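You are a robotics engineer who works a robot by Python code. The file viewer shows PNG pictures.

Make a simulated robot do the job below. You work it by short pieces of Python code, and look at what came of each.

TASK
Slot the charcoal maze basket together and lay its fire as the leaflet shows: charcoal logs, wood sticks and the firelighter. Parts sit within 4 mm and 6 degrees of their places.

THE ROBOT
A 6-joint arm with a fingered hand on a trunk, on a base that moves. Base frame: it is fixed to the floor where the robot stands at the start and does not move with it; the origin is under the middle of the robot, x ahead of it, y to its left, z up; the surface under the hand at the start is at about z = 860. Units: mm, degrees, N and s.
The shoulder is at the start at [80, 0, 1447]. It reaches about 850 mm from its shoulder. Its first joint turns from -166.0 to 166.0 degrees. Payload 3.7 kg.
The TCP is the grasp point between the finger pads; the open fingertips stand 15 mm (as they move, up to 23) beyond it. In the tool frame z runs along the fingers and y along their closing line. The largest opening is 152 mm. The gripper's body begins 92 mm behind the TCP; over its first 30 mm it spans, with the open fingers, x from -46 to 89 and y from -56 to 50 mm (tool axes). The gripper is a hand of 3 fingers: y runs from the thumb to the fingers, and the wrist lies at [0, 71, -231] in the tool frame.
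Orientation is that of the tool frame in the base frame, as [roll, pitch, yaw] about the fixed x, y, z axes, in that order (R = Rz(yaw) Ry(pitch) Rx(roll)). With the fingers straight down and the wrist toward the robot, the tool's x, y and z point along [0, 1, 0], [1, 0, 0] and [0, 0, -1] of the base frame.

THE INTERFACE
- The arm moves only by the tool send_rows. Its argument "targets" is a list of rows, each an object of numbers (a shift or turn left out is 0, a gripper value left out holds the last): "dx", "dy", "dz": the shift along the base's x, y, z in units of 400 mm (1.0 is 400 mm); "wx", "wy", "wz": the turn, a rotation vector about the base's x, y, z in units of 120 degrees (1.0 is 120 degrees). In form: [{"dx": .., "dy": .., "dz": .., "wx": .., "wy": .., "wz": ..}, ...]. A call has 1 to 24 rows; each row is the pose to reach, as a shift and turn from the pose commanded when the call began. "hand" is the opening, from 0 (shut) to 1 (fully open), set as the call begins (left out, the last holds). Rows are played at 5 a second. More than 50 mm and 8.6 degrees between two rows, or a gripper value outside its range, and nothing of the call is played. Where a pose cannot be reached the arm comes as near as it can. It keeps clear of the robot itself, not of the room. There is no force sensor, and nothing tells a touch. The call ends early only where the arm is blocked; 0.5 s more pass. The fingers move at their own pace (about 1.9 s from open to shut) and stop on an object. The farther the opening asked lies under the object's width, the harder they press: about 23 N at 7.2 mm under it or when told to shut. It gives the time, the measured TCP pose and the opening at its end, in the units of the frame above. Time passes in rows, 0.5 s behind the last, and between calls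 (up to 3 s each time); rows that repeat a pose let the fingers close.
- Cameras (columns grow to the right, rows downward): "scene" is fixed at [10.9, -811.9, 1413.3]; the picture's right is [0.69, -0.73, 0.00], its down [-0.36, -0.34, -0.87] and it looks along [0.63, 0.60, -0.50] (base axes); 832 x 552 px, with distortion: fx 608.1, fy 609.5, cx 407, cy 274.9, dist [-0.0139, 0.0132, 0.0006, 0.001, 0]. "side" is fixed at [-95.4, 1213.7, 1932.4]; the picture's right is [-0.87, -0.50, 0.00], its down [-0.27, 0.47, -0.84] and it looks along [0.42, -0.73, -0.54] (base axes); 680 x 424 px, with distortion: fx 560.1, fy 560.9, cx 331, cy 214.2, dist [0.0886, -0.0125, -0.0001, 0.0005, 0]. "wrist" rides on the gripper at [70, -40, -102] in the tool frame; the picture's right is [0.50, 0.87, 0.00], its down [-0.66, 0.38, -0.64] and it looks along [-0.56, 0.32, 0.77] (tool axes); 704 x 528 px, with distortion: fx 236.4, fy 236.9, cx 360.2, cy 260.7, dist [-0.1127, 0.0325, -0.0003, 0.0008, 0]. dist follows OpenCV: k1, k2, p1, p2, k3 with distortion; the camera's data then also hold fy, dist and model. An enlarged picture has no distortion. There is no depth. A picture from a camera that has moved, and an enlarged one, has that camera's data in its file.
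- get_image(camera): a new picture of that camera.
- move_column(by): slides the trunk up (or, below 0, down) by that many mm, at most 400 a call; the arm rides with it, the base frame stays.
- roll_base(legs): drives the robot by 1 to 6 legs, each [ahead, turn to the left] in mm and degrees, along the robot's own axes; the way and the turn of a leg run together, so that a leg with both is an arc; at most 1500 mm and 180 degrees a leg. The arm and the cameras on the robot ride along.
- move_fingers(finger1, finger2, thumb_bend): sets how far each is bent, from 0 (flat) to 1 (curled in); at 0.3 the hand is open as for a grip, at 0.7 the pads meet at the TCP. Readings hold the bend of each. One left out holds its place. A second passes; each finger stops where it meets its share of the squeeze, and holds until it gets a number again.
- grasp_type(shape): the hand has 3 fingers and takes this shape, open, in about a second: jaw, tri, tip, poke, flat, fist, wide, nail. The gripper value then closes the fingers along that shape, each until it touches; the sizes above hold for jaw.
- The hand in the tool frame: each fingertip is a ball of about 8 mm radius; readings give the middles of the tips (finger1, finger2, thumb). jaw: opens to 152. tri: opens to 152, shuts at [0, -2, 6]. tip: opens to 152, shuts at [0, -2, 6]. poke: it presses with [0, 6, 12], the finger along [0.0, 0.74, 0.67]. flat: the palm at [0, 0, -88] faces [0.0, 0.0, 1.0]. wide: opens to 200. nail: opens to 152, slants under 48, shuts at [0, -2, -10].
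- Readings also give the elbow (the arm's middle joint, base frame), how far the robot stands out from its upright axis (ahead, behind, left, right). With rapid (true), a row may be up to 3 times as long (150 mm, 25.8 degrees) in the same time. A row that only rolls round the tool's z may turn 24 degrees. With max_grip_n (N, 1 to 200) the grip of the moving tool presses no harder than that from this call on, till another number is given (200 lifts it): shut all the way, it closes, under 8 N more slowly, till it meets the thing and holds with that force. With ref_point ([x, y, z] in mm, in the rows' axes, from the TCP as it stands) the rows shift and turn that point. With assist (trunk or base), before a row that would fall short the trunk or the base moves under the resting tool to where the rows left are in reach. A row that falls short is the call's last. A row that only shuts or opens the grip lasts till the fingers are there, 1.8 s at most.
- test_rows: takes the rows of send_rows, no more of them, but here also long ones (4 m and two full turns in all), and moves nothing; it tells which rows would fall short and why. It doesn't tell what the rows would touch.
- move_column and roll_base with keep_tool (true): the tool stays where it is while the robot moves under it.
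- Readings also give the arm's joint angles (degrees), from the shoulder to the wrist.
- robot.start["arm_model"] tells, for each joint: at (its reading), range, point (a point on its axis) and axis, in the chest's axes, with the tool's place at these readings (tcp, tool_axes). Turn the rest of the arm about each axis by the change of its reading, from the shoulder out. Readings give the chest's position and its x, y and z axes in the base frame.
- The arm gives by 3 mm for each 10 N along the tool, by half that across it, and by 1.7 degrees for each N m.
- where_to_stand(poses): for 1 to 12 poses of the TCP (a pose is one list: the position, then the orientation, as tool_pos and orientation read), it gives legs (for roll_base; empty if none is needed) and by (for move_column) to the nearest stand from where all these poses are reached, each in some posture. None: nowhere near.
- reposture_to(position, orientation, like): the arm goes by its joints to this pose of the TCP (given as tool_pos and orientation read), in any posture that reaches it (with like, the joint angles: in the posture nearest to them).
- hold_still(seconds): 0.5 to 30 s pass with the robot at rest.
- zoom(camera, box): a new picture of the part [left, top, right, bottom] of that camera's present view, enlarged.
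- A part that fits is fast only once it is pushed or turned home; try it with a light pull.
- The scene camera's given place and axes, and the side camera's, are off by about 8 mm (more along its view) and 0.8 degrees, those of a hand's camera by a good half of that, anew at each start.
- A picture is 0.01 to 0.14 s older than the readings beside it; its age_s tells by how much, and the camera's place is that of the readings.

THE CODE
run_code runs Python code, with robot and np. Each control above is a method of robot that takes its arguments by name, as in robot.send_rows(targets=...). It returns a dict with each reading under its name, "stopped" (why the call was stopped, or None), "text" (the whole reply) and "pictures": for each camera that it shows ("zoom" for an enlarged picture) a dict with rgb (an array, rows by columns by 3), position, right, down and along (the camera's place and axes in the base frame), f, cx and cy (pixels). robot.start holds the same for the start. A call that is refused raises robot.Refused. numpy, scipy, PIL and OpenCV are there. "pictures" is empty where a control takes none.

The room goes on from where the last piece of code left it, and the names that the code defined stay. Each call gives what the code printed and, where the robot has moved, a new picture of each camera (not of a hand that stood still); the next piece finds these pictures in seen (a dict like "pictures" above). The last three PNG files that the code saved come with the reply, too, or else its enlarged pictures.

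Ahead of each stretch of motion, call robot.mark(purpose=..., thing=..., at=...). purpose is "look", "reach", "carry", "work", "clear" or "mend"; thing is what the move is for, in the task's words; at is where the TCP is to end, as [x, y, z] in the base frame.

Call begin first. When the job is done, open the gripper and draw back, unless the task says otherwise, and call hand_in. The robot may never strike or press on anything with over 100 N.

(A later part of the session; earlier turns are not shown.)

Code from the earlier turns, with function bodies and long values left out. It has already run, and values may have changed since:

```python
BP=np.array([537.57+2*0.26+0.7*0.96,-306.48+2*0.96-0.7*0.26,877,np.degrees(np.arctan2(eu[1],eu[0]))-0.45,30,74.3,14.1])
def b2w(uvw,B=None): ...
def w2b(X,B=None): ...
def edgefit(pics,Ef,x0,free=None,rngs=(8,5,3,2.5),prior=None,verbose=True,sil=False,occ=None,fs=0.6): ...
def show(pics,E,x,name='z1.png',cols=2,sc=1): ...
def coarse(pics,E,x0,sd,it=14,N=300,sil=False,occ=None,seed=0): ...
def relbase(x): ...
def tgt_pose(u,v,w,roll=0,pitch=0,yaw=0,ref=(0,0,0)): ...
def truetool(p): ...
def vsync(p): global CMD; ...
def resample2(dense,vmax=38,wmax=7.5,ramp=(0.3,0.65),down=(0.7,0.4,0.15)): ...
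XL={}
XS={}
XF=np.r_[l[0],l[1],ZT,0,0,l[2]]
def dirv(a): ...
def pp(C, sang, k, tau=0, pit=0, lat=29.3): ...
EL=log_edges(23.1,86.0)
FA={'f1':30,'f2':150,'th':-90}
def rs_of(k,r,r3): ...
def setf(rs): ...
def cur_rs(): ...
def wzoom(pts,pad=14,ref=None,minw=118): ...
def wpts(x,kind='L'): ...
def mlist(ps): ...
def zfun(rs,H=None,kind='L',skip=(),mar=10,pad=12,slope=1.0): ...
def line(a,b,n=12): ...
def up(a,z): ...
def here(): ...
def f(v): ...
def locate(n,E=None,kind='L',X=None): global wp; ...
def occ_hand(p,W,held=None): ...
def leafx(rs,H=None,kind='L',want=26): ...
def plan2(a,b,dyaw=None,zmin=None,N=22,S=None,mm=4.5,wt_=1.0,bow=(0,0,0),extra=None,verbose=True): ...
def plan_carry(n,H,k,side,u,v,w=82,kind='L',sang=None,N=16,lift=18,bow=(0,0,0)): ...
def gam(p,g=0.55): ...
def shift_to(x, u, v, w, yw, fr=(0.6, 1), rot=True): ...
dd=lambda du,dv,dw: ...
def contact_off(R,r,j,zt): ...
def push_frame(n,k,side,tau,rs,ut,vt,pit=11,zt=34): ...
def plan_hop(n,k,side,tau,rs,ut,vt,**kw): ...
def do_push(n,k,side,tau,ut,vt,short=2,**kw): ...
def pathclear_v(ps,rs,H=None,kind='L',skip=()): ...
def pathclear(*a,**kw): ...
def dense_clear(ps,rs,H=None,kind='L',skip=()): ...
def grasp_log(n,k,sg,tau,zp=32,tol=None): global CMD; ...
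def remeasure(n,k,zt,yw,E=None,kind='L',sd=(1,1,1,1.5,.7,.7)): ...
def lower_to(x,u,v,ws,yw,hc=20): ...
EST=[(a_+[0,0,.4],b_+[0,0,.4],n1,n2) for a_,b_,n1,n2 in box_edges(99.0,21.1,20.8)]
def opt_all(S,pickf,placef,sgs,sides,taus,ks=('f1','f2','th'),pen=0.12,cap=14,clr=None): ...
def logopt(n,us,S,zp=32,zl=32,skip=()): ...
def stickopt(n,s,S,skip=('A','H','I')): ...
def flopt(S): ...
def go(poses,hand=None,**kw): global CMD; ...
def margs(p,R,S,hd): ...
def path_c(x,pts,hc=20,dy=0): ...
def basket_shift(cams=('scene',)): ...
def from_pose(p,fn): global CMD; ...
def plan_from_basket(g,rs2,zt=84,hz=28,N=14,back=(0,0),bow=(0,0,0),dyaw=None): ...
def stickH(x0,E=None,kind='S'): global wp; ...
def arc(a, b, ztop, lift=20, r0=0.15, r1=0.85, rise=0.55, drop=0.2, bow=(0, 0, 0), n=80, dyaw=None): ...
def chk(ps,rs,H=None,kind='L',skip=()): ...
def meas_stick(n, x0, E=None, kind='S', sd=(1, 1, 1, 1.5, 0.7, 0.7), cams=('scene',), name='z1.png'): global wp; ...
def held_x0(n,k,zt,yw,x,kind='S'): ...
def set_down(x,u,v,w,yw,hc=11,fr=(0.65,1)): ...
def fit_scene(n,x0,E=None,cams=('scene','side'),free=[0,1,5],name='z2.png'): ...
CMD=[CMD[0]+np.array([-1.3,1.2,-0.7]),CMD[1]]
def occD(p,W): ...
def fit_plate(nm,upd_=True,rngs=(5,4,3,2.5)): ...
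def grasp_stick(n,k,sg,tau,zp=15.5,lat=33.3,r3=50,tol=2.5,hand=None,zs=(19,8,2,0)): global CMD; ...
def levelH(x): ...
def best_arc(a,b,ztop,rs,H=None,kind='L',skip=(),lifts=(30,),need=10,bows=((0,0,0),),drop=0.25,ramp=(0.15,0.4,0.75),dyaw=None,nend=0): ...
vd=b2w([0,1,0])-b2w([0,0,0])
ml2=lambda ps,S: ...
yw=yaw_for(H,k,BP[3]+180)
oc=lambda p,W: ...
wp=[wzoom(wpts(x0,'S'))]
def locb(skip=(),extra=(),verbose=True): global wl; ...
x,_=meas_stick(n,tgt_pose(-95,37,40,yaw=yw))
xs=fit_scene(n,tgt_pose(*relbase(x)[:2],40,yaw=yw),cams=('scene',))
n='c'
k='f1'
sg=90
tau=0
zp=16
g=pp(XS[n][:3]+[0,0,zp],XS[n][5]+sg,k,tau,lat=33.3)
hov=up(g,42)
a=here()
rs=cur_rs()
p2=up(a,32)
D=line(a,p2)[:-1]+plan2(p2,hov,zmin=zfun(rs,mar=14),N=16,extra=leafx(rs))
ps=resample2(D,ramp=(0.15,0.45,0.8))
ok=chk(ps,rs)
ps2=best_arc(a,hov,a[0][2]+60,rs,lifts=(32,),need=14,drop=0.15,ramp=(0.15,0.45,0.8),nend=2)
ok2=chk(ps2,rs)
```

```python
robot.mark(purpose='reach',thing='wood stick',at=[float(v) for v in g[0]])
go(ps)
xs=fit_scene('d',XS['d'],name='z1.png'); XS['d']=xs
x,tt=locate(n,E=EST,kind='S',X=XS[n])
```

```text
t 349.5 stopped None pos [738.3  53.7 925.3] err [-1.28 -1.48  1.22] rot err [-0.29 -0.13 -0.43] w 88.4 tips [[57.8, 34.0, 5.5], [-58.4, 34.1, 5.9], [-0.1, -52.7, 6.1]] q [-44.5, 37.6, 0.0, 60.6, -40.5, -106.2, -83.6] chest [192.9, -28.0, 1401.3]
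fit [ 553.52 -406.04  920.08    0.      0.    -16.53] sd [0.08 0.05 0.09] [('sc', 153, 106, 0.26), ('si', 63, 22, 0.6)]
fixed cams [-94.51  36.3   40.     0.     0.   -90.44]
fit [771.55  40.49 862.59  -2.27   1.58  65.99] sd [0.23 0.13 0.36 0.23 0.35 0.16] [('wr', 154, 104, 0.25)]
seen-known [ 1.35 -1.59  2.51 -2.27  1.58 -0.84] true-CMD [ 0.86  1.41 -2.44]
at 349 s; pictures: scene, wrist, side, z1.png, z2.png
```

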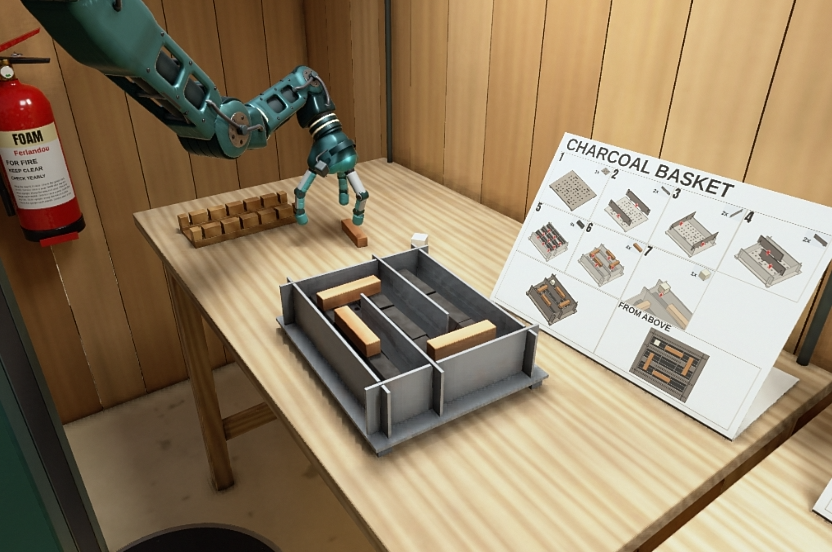

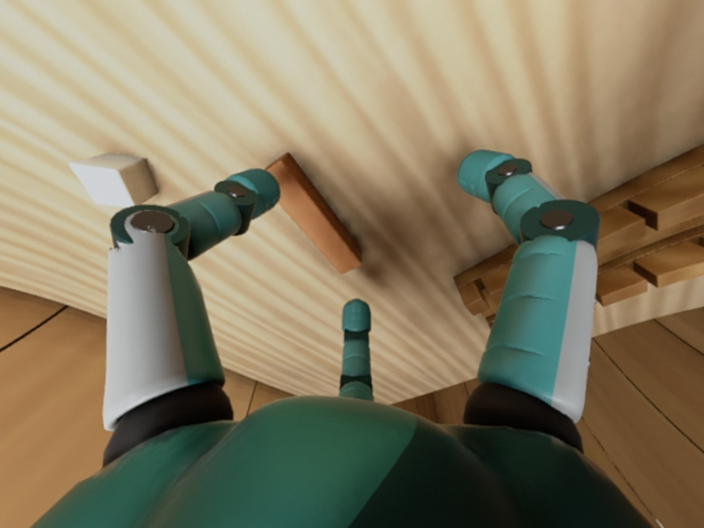

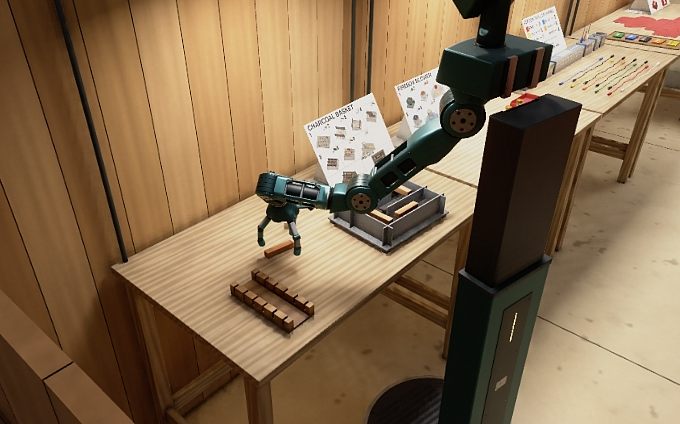

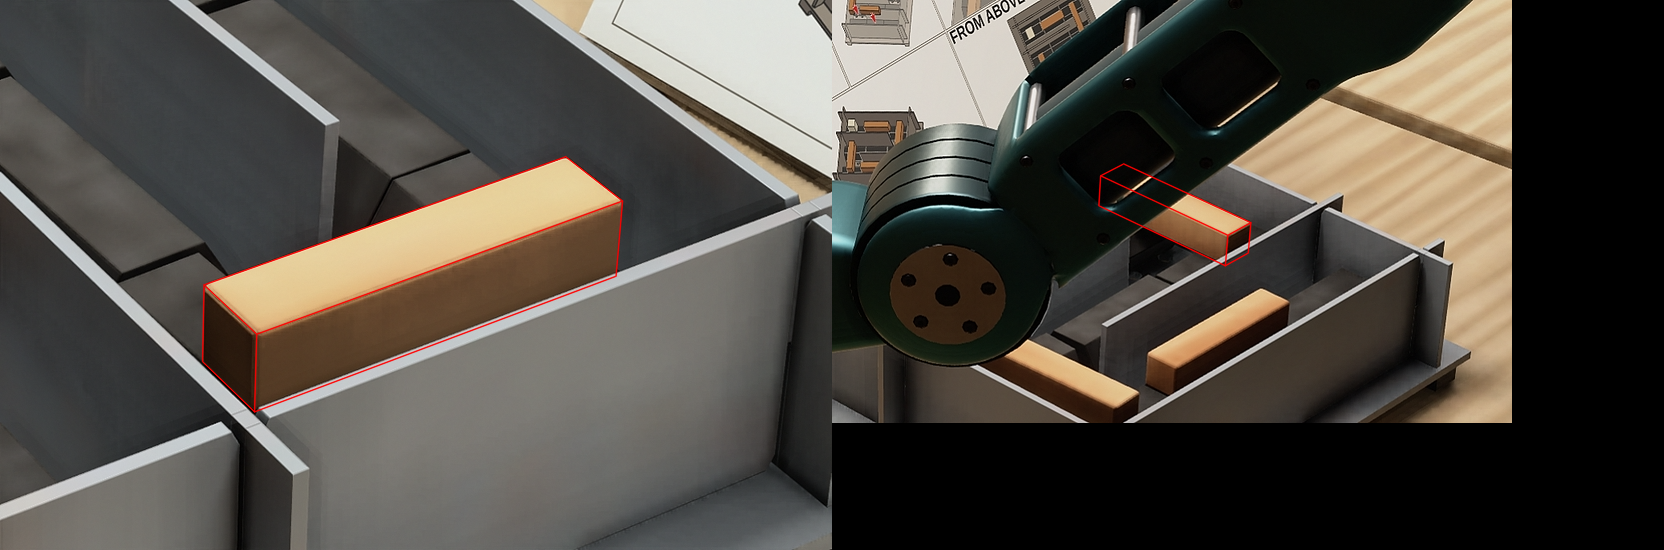

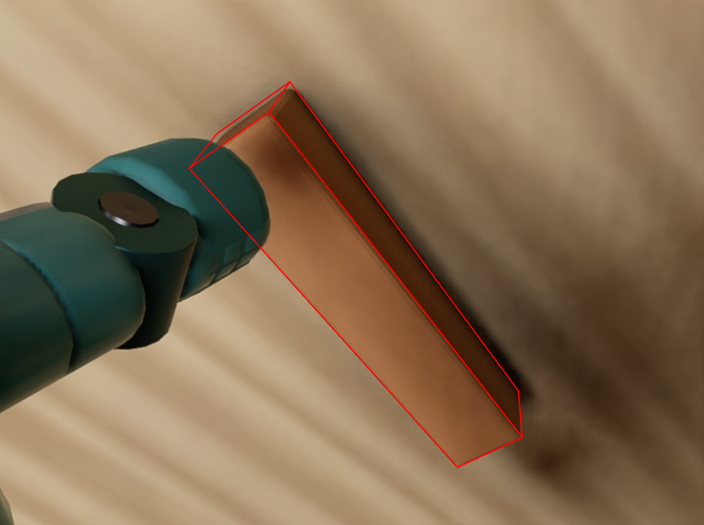

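```python
def locate(n,E=None,kind='L',X=None):
    global wp
    E=E or EL; X=XL[n] if X is None else X
    wp=[wzoom(wpts(X,kind),pad=18)]
    x=coarse(wp,E,X,(2,2,1,.01,.01,.7),it=10,N=200,occ=occ_hand); x[3:5]=0; x=edgefit(wp,lambda y:E,x,free=[0,1,2,5],rngs=(5,4,3,2.5),occ=occ_hand,prior=lambda y:(y-X)[2:3]/1.0)
    tt=truetool(wp[0]); print('seen-known',x-X,'true-CMD',tt[0]-(x-X)[:3]-CMD[0]); show(wp,E,x,'z2.png',cols=1); return x,tt
x,tt=locate(n,E=EST,kind='S',X=XS[n]); xs=fit_scene(n,XS[n],name='z1.png'); print(xs-XS[n])
```

```text
fit [772.4   41.12 860.78   0.     0.    66.8 ] sd [0.15 0.07 0.25 0.11] [('wr', 137, 103, 0.41)]
seen-known [ 2.2  -0.96  0.7   0.    0.   -0.04] true-CMD [ 0.01  0.78 -0.64]
fit [770.12  41.94 860.08   0.     0.    66.79] sd [0.11 0.18 0.13] [('sc', 83, 62, 0.33), ('si', 75, 55, 0.32)]
fixed cams [395.96 120.26 -20.     0.     0.    -7.12]
[-0.08 -0.14  0.    0.    0.   -0.05]
at 349 s; pictures: z2.png, z1.png
```

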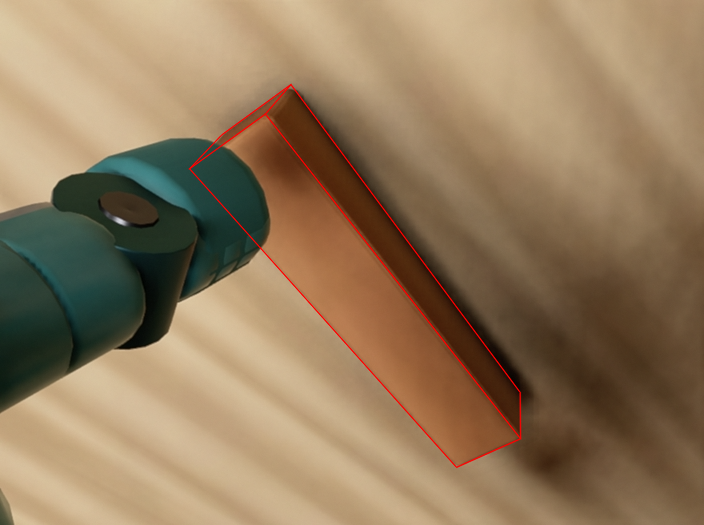

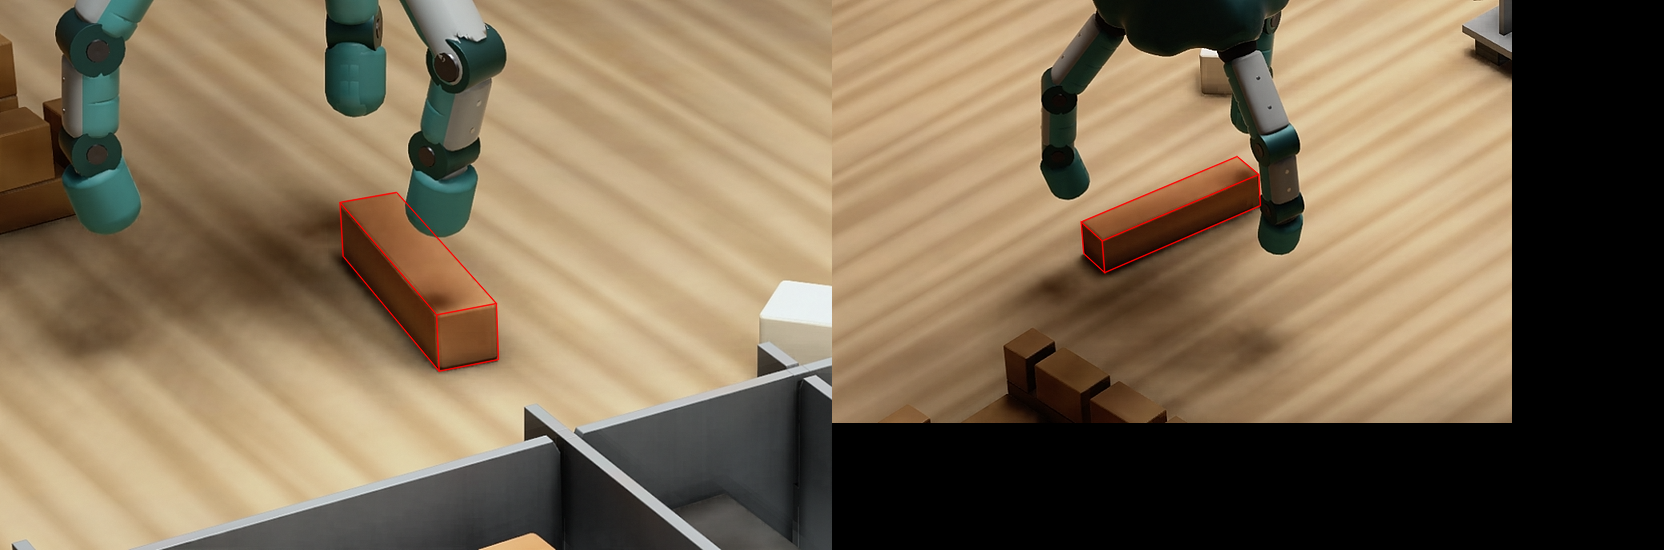

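```python
print(pathclear([pp(b2w([0,74.08,z]),BP[3]+90,'f1',0,lat=33.3) for z in (55,70)],rs_of('f1',68,43),skip=('c',)))
x,H=grasp_stick(n,k,sg,tau,zp=16,r3=42,tol=2.5,hand=(72-8)/76,zs=(40,34,23,11,3,0))
```

```text
B:7 d:16
fit [772.46  41.11 860.67   0.     0.    66.81] sd [0.17 0.08 0.28 0.11] [('wr', 137, 105, 0.42)]
seen-known [ 2.26 -0.97  0.59  0.    0.   -0.03] true-CMD [-0.05  0.79 -0.53]
t 350.9 stopped None pos [739.1  53.8 884. ] err [-0.49 -1.4   1.92] rot err [ 0.41 -0.05  0.09] w 126.9 tips [[61.0, 35.8, 6.6], [-62.0, 36.5, 6.5], [0.0, -72.1, 6.9]] q [-44.1, 37.8, 0.0, 51.4, -38.6, -98.5, -78.3] chest [193.1, -28.0, 1401.3]
fit [771.16  41.16 858.82   0.     0.    66.82] sd [0.19 0.09 0.28 0.07] [('wr', 160, 105, 0.26)]
seen-known [ 0.96 -0.92 -1.27  0.    0.    0.01] true-CMD [-0.19  0.15  2.17]
error [-0.19  0.15  2.17]
t 352.0 stopped None pos [738.9  53.6 884. ] err [-0.69 -1.6   1.92] rot err [ 0.41 -0.05  0.09] w 80.6 tips [[36.4, 21.6, 5.8], [-53.7, 31.0, 6.5], [-0.4, -67.5, 5.0]] q [-44.1, 37.8, 0.0, 51.5, -38.7, -98.5, -78.3] chest [193.1, -28.0, 1401.3]
[0.52, 0.42, 0.42] [42.3, 62.0, 67.5]
fit [767.06  38.75 861.26  -2.55   0.94  67.31] sd [0.22 0.08 0.21 0.25 0.21 0.15] [('wr', 174, 121, 0.31)]
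tips in stick [[4.5, 72.3, 19.2], [57.1, -1.4, 16.3], [-54.9, -3.5, 15.4]] moved [-3.14 -3.33  1.17 -2.55  0.94  0.51]
at 352 s; pictures: scene, wrist, side, z2.png
```

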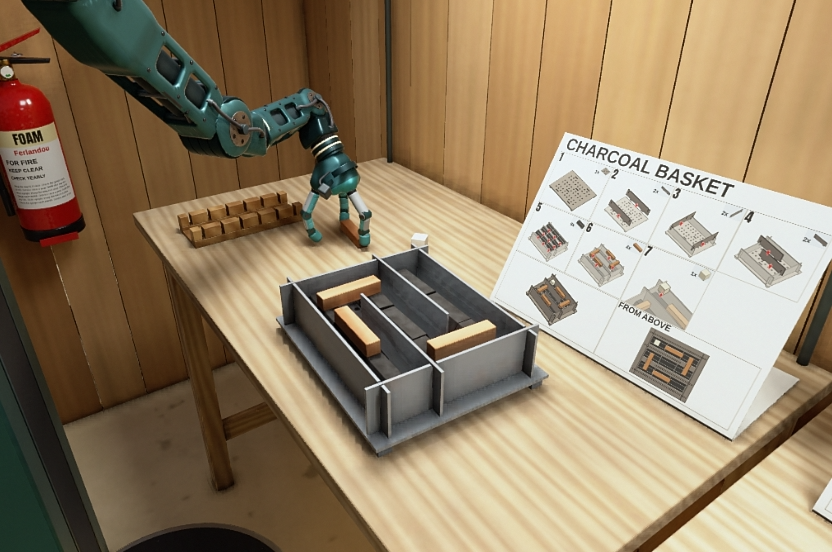

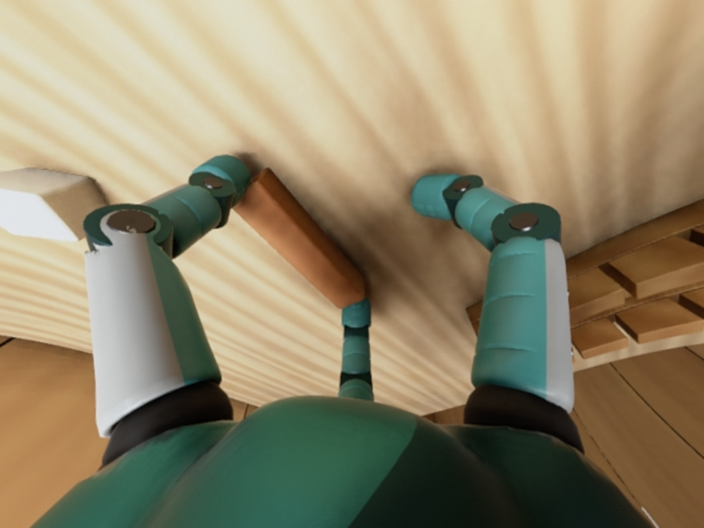

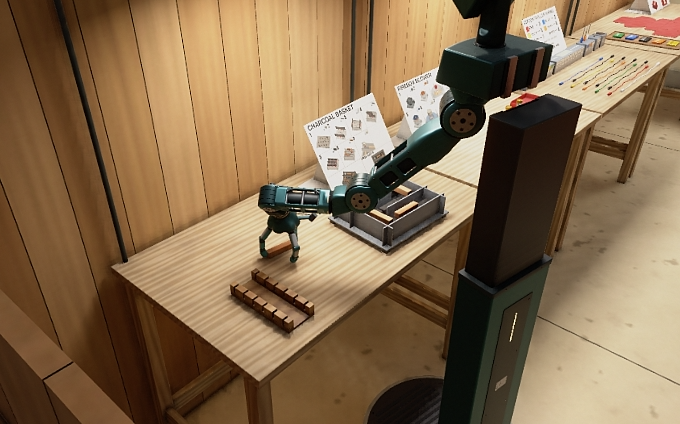

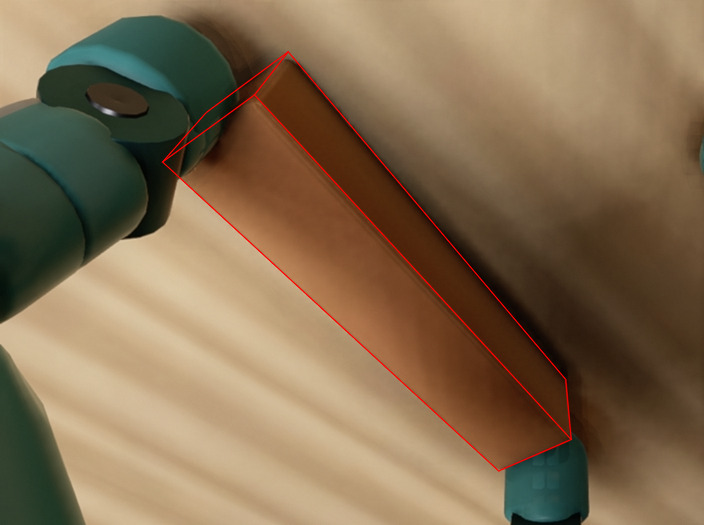

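```python
H=levelH(x); rs=cur_rs()
yw,b,ps,ok=plan_carry(n,H,k,-1,0,74.3,w=78,kind='S',lift=14); print([w2b(p[0]).round(0).astype(int).tolist() for p in ps])
ps2=best_arc(here(),b,b[0][2]+24,rs,H,'S',(n,),lifts=(15,),need=14,nend=3,bows=[(0,0,0),tuple((vd*-30).round())]); ok2=chk(ps2,rs,H,'S',(n,))
```

```text
plan dyaw 7 max tilt 0.8 min margin 6.2 len 419 nfev 10 cost 2.8
0 15 [15, 12, 10, 8, 6, 6, 6, 6, 8, 10, 12, 15, 17, 19, 19]
tabl:3 tabl:10 tabl:22 tabl:37 tabl:54 Sfar:42 Sfar:17 Sfar:10 Ep:15 Ep:18 Ep:16 Ep:19 Sfar:21 Sfar:23 D0:22
[[400, 87, 10], [394, 87, 21], [370, 86, 35], [336, 85, 52], [303, 83, 68], [269, 81, 84], [234, 78, 96], [197, 74, 105], [161, 69, 109], [123, 63, 110], [87, 57, 108], [50, 51, 105], [24, 47, 102], [9, 45, 100], [4, 44, 100]]
[(2, 16, 16, 15, (0, 0, 0), 0, 0.6), (2, 16, 16, 15, (0, 0, 0), 0, 0.8), (1, 16, 16, 15, (0, 0, 0), 0.02, 0.95), (1, 16, 16, 15, (0, 0, 0), 0.15, 0.85)]
16 [15, 12, 8, 4, 3, 2, 3, 4, 6, 7, 10, 12, 15, 17, 19, 19]
tabl:3 tabl:11 tabl:28 tabl:52 tabl:73 Sfar:72 Sfar:42 Sfar:20 Sfar:15 Ep:16 Ep:17 Ep:16 Ep:20 Sfar:23 D0:23 D0:22
[[400, 87, 10], [400, 87, 24], [391, 86, 49], [364, 83, 72], [331, 79, 86], [297, 76, 96], [262, 72, 102], [226, 68, 106], [191, 64, 108], [155, 60, 109], [119, 56, 109], [84, 53, 108], [48, 49, 105], [23, 46, 102], [9, 45, 101], [4, 44, 100]]
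at 352 s; pictures: none, as the robot has not moved
```

```python
dzs=[0,1,4,6,7,7,7,6,4,2,1,0,0,0,0]
ps=[up(p,d_) for p,d_ in zip(ps,dzs)]; ok=chk(ps,rs,H,'S',(n,))
if ok:
    robot.mark(purpose='carry',thing='wood stick',at=[float(v) for v in b[0]])
    go(ps)
    x,H=meas_stick(n,held_x0(n,k,16,yw,tgt_pose(0,74.3,78,yaw=yw)))
    xs=fit_scene(n,x,free=[0,1,2,5])
```

```text
15 [15, 12, 9, 7, 5, 5, 5, 5, 7, 9, 12, 15, 17, 19, 19]
tabl:3 tabl:11 tabl:24 tabl:41 tabl:60 Sfar:43 Sfar:23 Sfar:16 Ep:20 Ep:20 Ep:17 Ep:19 Sfar:21 Sfar:23 D0:22
[[400, 87, 10], [394, 87, 22], [370, 86, 39], [336, 85, 58], [303, 83, 75], [269, 81, 91], [234, 78, 103], [197, 74, 111], [161, 69, 113], [123, 63, 112], [87, 57, 109], [50, 51, 105], [24, 47, 102], [9, 45, 100], [4, 44, 100]]
t 355.4 stopped None pos [ 587.4 -315.8  981.9] err [-0.74 -2.02  2.12] rot err [ 0.14 -0.08 -0.04] w 80.5 tips [[36.4, 21.6, 5.8], [-53.7, 31.0, 6.5], [-0.4, -67.5, 5.0]] q [9.4, 16.0, 0.0, 111.0, -26.5, -95.7, -145.7] chest [193.0, -28.4, 1401.3]
fit [ 616.78 -327.14  958.34   -3.55    0.17   74.87] sd [0.1  0.12 0.11 0.15 0.13 0.09] [('wr', 154, 126, 0.23), ('sc', 135, 65, 0.44)]
rel [-1.16 75.21 78.25 -3.55  0.17  0.96] centre [-1.14 74.53 89.23] dc [ 0.8 -0.1 -0.5  0.1  0.2 -0.1] true-CMD [-0.78 -0.99  0.81] tips in part [[5.7, 72.8, 21.1], [57.3, -1.5, 16.0], [-54.7, -2.2, 16.7]] tips [[3.3, 1.2, 94.8], [56.2, 74.8, 94.2], [-55.8, 77.3, 95.2]]
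fit [ 617.8  -326.79  957.59   -3.55    0.17   74.65] sd [0.25 0.21 0.19 0.11] [('sc', 135, 66, 0.69), ('si', 60, 43, 0.5)]
fixed cams [-0.54 76.1  77.5  -3.55  0.17  0.74]
at 355 s; pictures: scene, wrist, side, z1.png, z2.png
```

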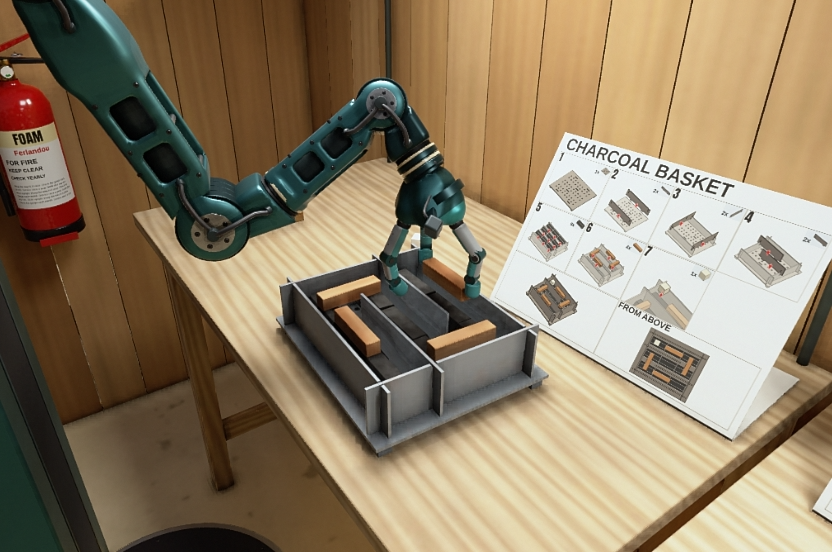

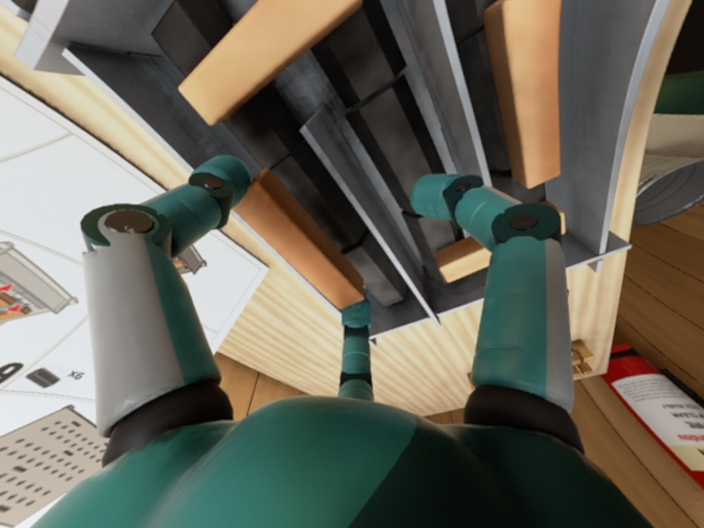

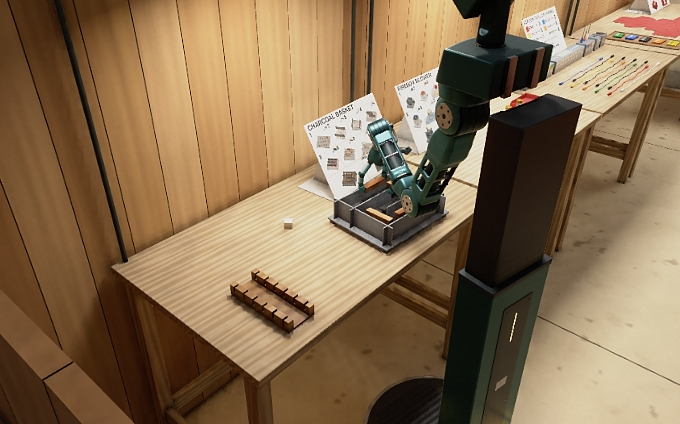

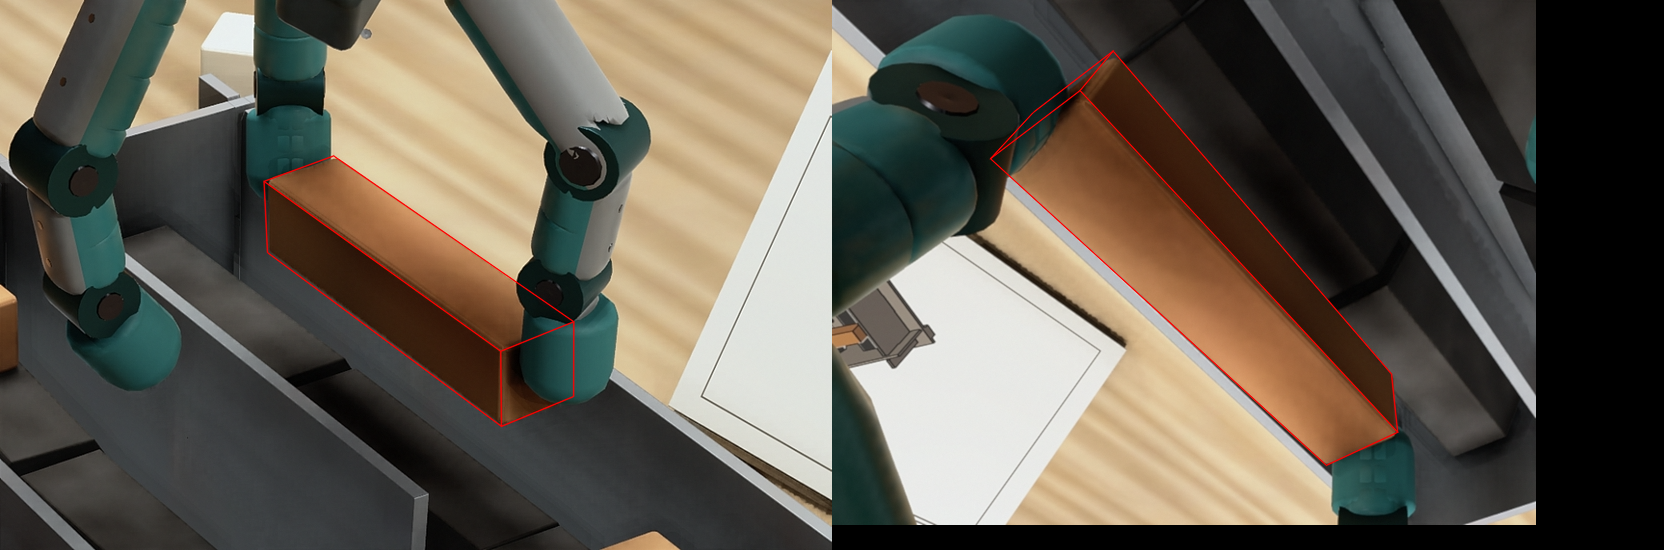

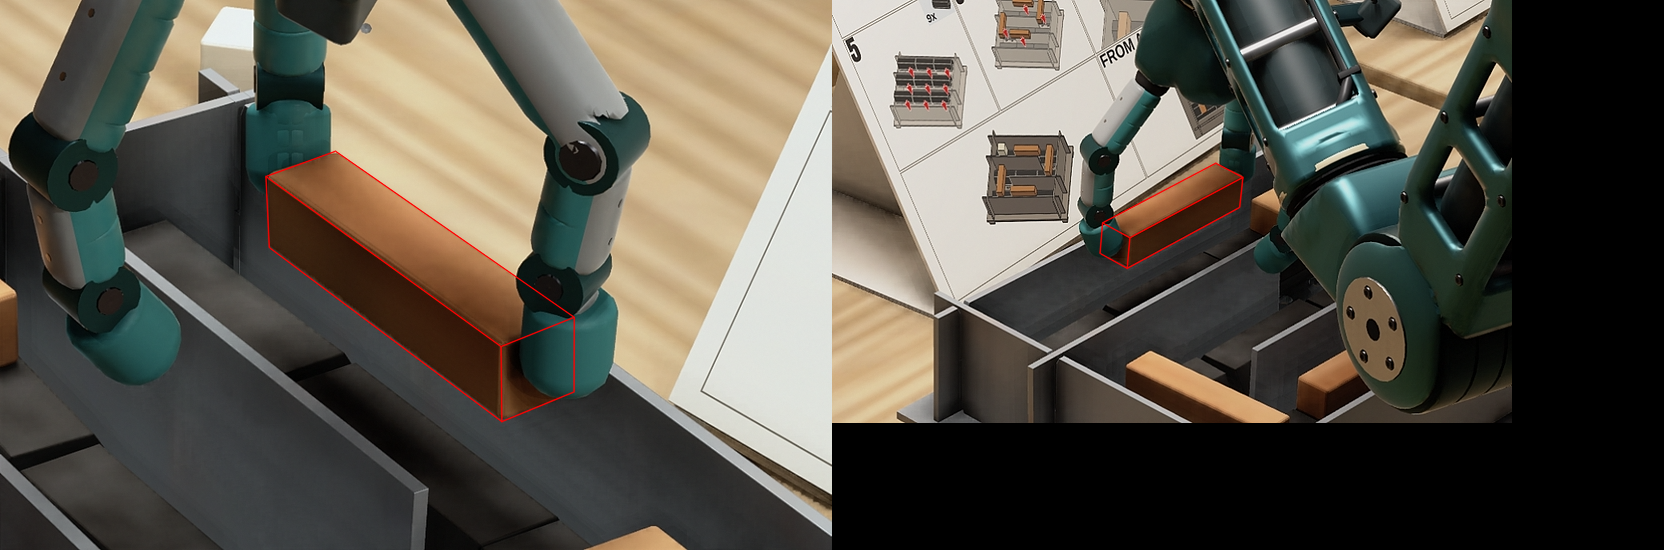

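```python
xm=(x+xs)/2
lower_to(xm,0.3,73.9,[72,60,49,44],yw,hc=11)
x,H=meas_stick(n,held_x0(n,k,16.3,yw,tgt_pose(0,74,44,yaw=yw)))
xs=fit_scene(n,x,free=[0,1,2,5])
```

```text
t 356.5 stopped None pos [ 587.1 -314.9  945.2] err [-0.52 -2.93 -0.73] rot err [0.21 0.04 0.01] w 80.5 tips [[36.4, 21.6, 5.8], [-53.7, 31.0, 6.5], [-0.4, -67.5, 5.0]] q [8.8, 13.4, 0.0, 106.4, -27.1, -89.8, -141.5] chest [193.0, -28.3, 1401.3]
fit [ 616.4  -325.    922.82   -0.46    0.3    73.78] sd [0.11 0.12 0.13 0.15 0.16 0.1 ] [('wr', 153, 132, 0.18), ('sc', 133, 76, 0.3)]
rel [ 0.8  74.26 42.74 -0.46  0.3  -0.13] centre [ 0.85 74.17 53.74] dc [ 1.7 -1.2 -1.1 -0.1 -0.   0.1] true-CMD [-0.74 -1.4  -0.1 ] tips in part [[4.2, 73.8, 17.9], [56.0, -0.6, 17.1], [-56.0, -1.5, 17.2]] tips [[5.2, 0.4, 60.0], [56.8, 74.8, 59.6], [-55.2, 75.5, 60.2]]
fit [ 616.8  -324.54  922.52   -0.46    0.3    73.87] sd [0.37 0.3  0.29 0.09] [('sc', 133, 75, 0.18), ('si', 60, 29, 0.36)]
fixed cams [ 1.34 74.52 42.43 -0.46  0.3  -0.04]
at 357 s; pictures: scene, wrist, side, z1.png, z2.png
```

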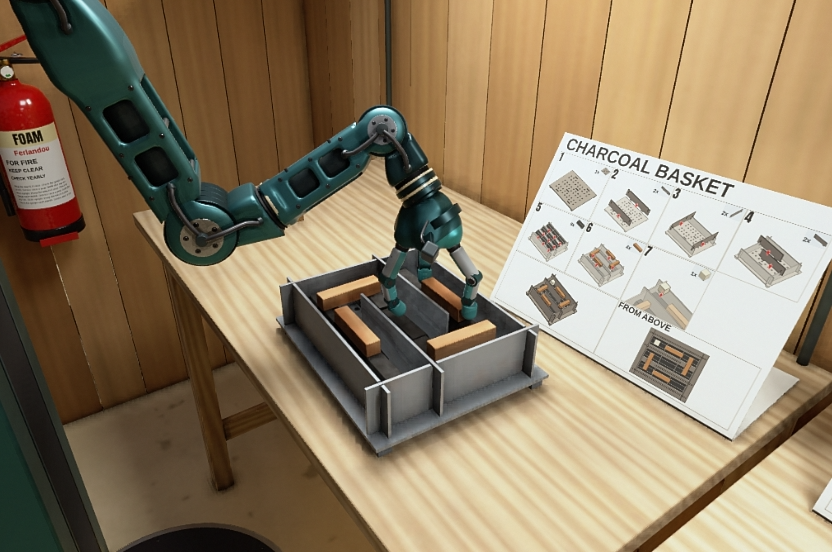

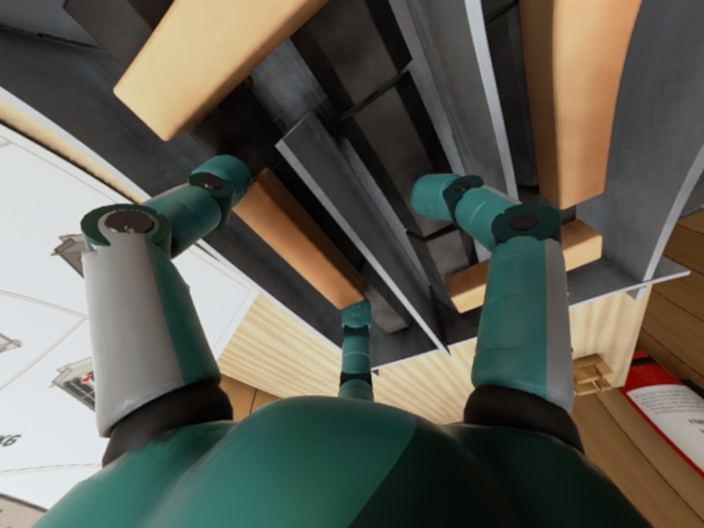

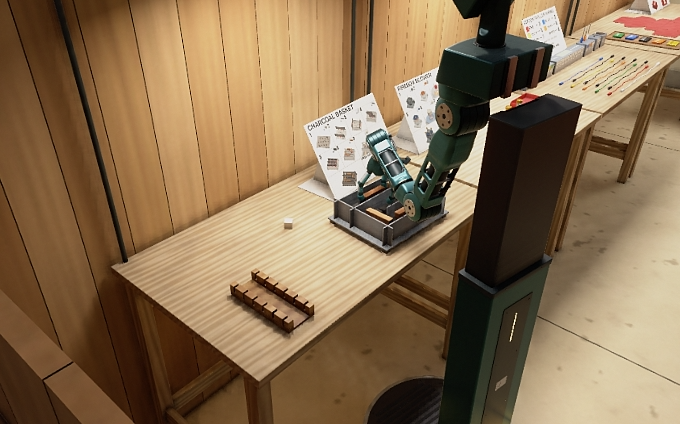

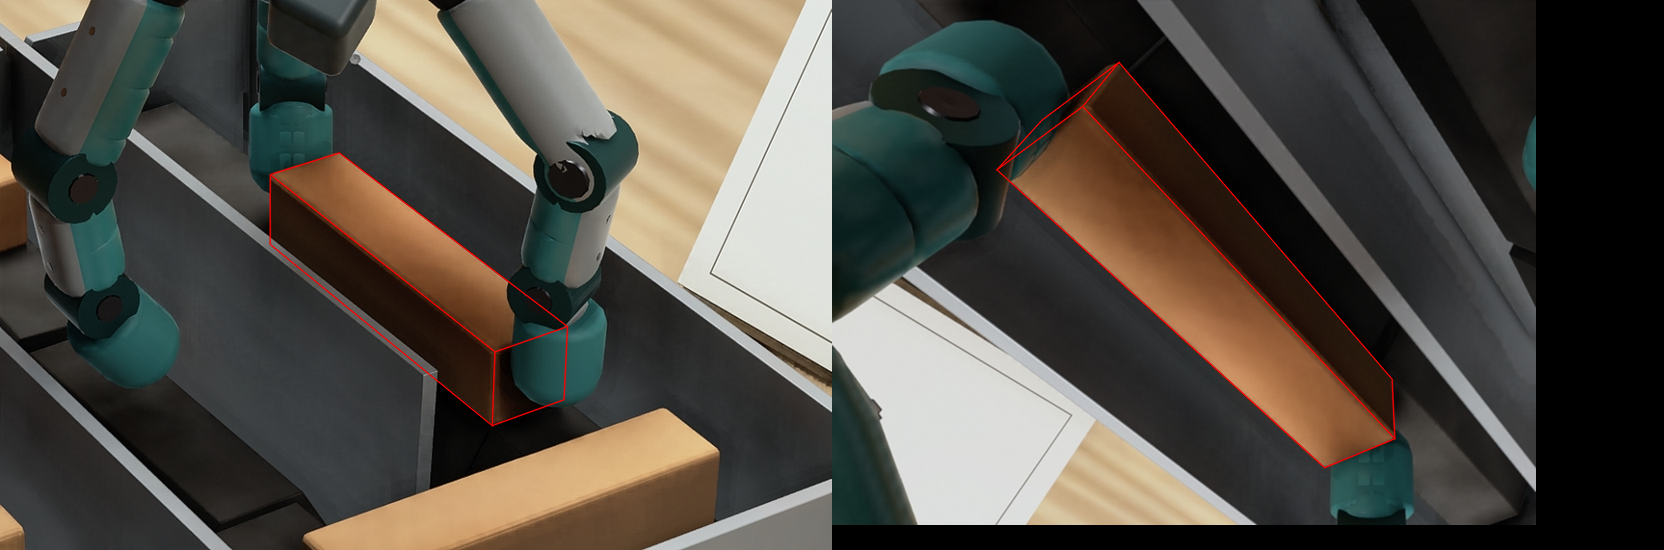

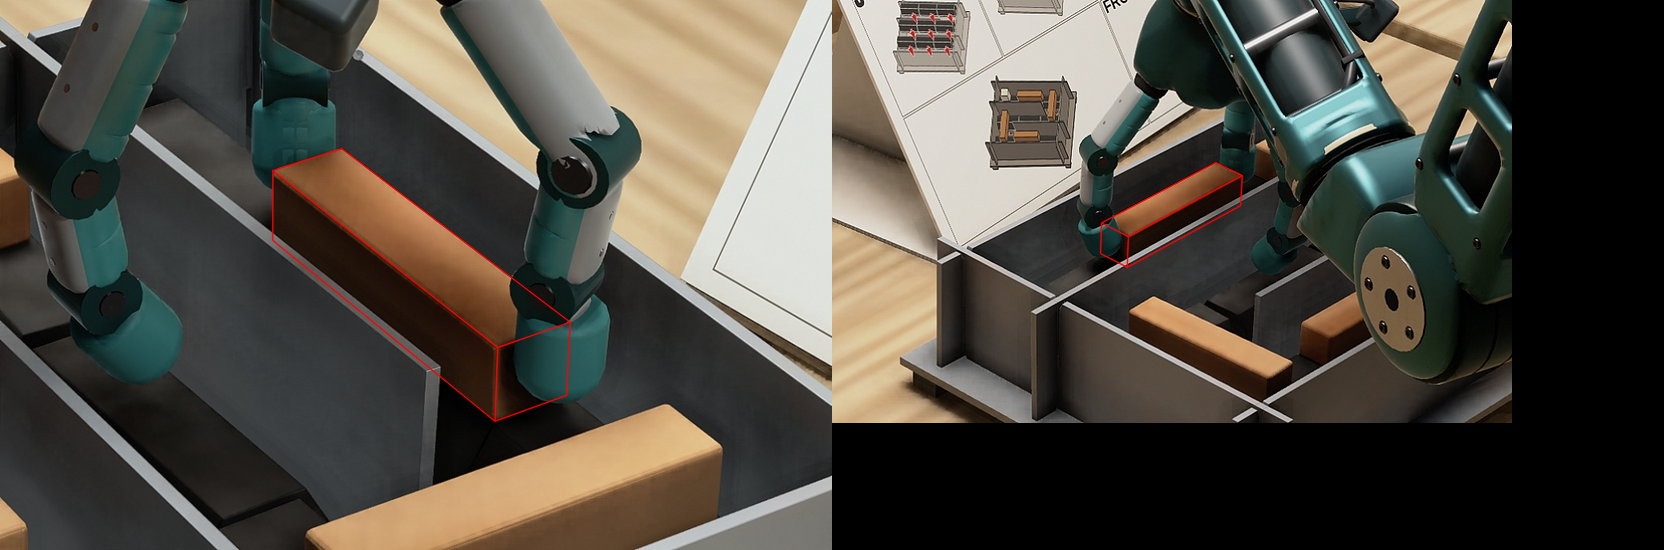

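```python
set_down((x+xs)/2,0.6,74.0,40.0,yw,fr=(1,))
rs=cur_rs()
robot.mark(purpose='clear',thing='wood stick',at=[float(v) for v in here()[0]])
setf({'f2':rs['f2']+5,'th':rs['th']+3})
x,_=meas_stick(n,tgt_pose(0,74,40,yaw=yw)); xs=fit_scene(n,tgt_pose(*relbase(x)[:2],40,yaw=yw))
```

```text
t 357.0 stopped None pos [ 587.  -314.7  943.2] err [-0.18 -2.3  -0.14] rot err [0.21 0.04 0.01] w 80.5 tips [[36.4, 21.6, 5.8], [-53.7, 31.0, 6.5], [-0.4, -67.5, 5.0]] q [9.0, 13.4, 0.0, 105.9, -27.0, -89.2, -141.4] chest [193.0, -28.2, 1401.3]
t 358.3 stopped None pos [ 587.1 -314.7  943.4] err [-0.08 -2.3   0.06] rot err [0.11 0.02 0.11] w 84.7 tips [[36.4, 21.6, 5.8], [-60.4, 34.4, 6.2], [0.1, -70.9, 5.2]] q [9.0, 13.4, 0.0, 106.0, -27.0, -89.2, -141.4] chest [192.9, -28.2, 1401.3]
[0.52, 0.38, 0.39] [42.3, 69.5, 70.9]
fit [ 617.35 -327.19  920.21    0.3     0.03   74.23] sd [0.11 0.1  0.13 0.14 0.13 0.09] [('wr', 154, 137, 0.2), ('sc', 133, 78, 0.33)]
rel [-1.05 75.78 40.13  0.3   0.03  0.32] centre [-1.04 75.84 51.13] dc [ 1.7 -0.1 -0.7 -0.   0.   0. ] true-CMD [-0.07 -2.37  0.31] tips in part [[5.4, 74.9, 17.2], [62.8, -4.1, 17.7], [-58.6, -1.1, 17.8]] tips [[4.0, 1.0, 57.8], [61.8, 79.7, 57.8], [-59.6, 77.3, 58.0]]
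fit [ 617.73 -326.81  920.08    0.      0.     74.38] sd [0.07 0.12 0.1 ] [('sc', 133, 81, 0.32), ('si', 60, 33, 0.28)]
fixed cams [-0.58 76.04 40.    0.    0.    0.47]
at 358 s; pictures: scene, wrist, side, z1.png, z2.png
```

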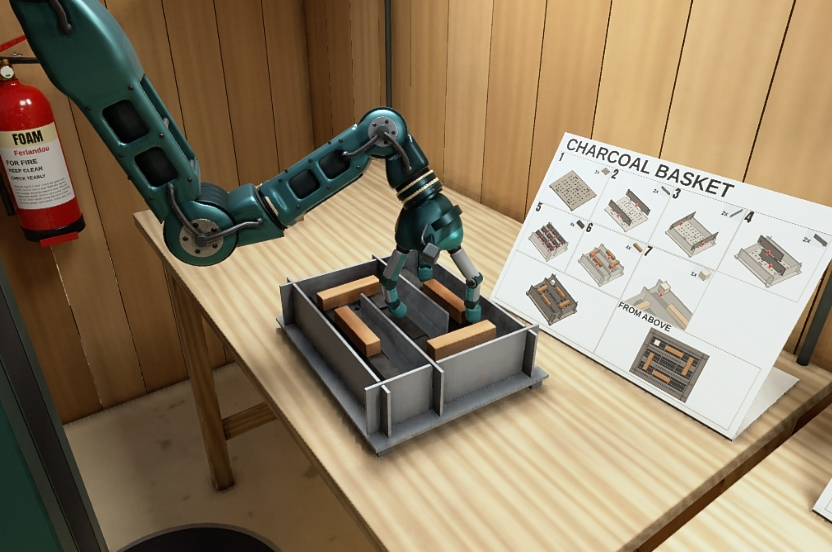

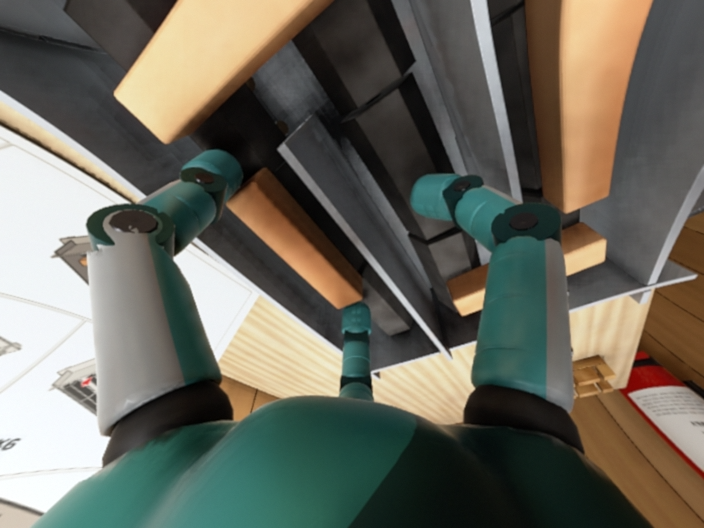

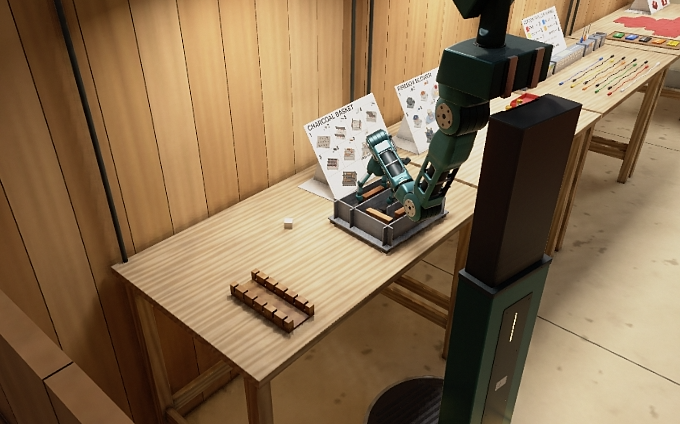

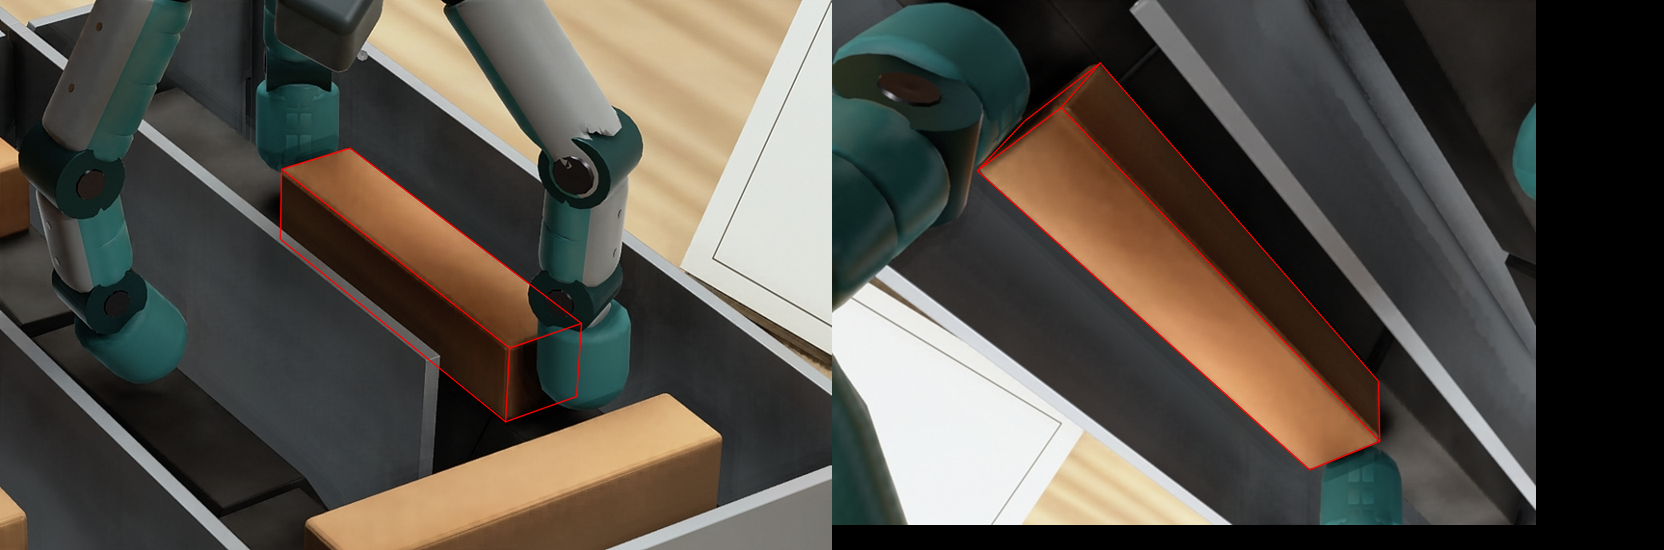

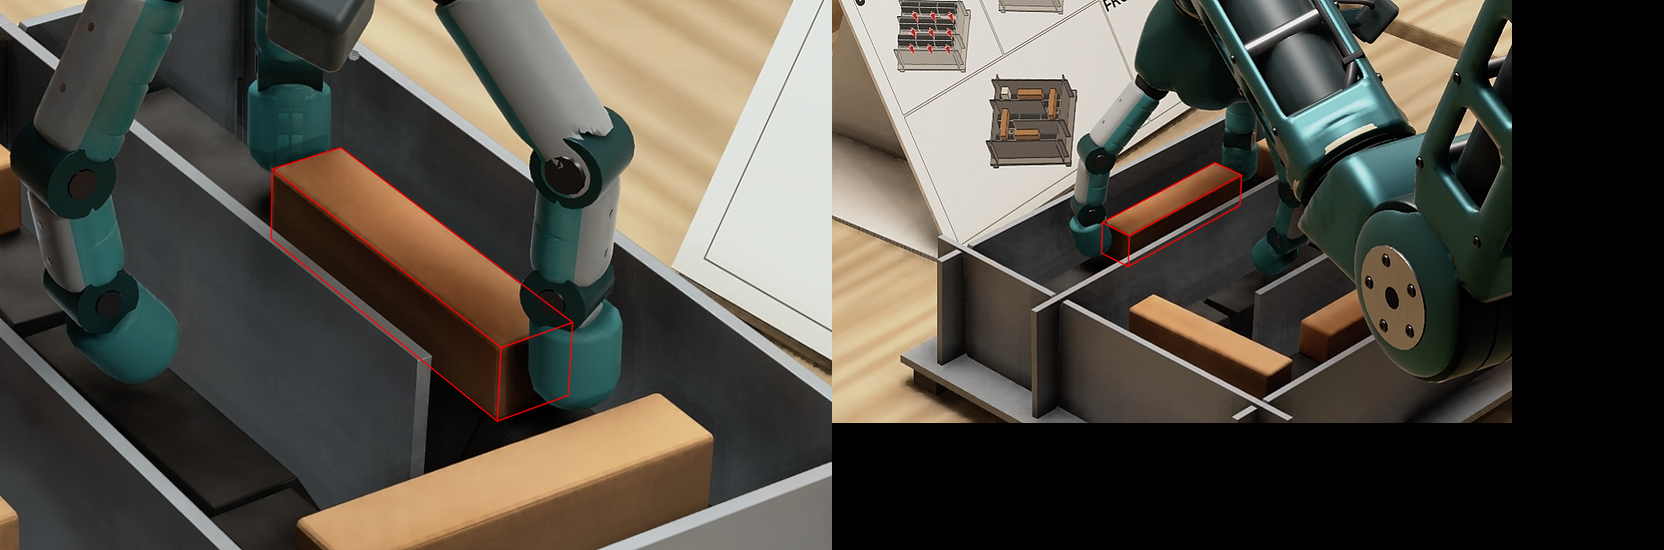

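```python
XS['c']=xs.copy(); vsync(wp[0])
def flpose(C,sang,k,tau,lean,toward,lat=11.3):
    # lean: the pinch finger on the side 'toward' (angle) is raised
    s=np.sign(dirv(sang+90)@dirv(toward)); return pp(C,sang,k,tau,lean*s,lat=lat)
for kk in FA:
  for sd in (90,-90):
    for tau in (0,8):
      pl=[flpose(b2w([100,74,z]),BP[3]+sd,kk,tau,13,BP[3]) for z in (60,100)]
      row=[]
      for sg_ in (0,90,180,270):
        sa=XF[5]+sg_; pk=[flpose(XF[:3]+[0,0,20.5+z],sa,kk,tau,13,sa-sd) for z in (0,35,90)]; row.append(mlist(pk))
      print(kk,sd,tau,'place',mlist(pl),'pick',row)
```

```text
f1 90 0 place [17, 10] pick [[0, 7, 3], [12, 19, 21], [-15, -8, 0], [-26, -19, -10]]
f1 90 8 place [13, 5] pick [[-5, 1, 5], [0, 7, 17], [-7, 0, 9], [-12, -5, 3]]
f1 -90 0 place [-16, -21] pick [[-49, -42, -32], [25, 34, 27], [14, 23, 32], [-58, -51, -42]]
f1 -90 8 place [-14, -19] pick [[-55, -48, -38], [13, 22, 27], [24, 33, 34], [-46, -39, -29]]
f2 90 0 place [10, 6] pick [[-4, -6, -7], [-26, -18, -8], [-67, -61, -51], [-12, -4, 6]]
f2 90 8 place [6, 2] pick [[0, -2, -5], [-37, -29, -19], [-60, -53, -44], [2, 11, 19]]
f2 -90 0 place [-9, -15] pick [[-3, -4, -6], [8, 16, 14], [-20, -13, -4], [-24, -17, -7]]
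f2 -90 8 place [-7, -14] pick [[-6, -6, -6], [-2, 4, 14], [-11, -4, -1], [-10, -3, 6]]
th 90 0 place [-31, -38] pick [[-5, 2, 4], [-45, -38, -29], [-19, -12, -2], [23, 27, 25]]
th 90 8 place [-30, -39] pick [[-18, -10, 0], [-59, -52, -43], [-15, -8, 2], [32, 32, 28]]
th -90 0 place [1, -1] pick [[-44, -37, -28], [-23, -15, -6], [22, 31, 33], [-1, 6, 16]]
th -90 8 place [2, 0] pick [[-54, -47, -37], [-39, -32, -22], [24, 33, 35], [7, 15, 27]]
at 358 s; pictures: none, as the robot has not moved
```

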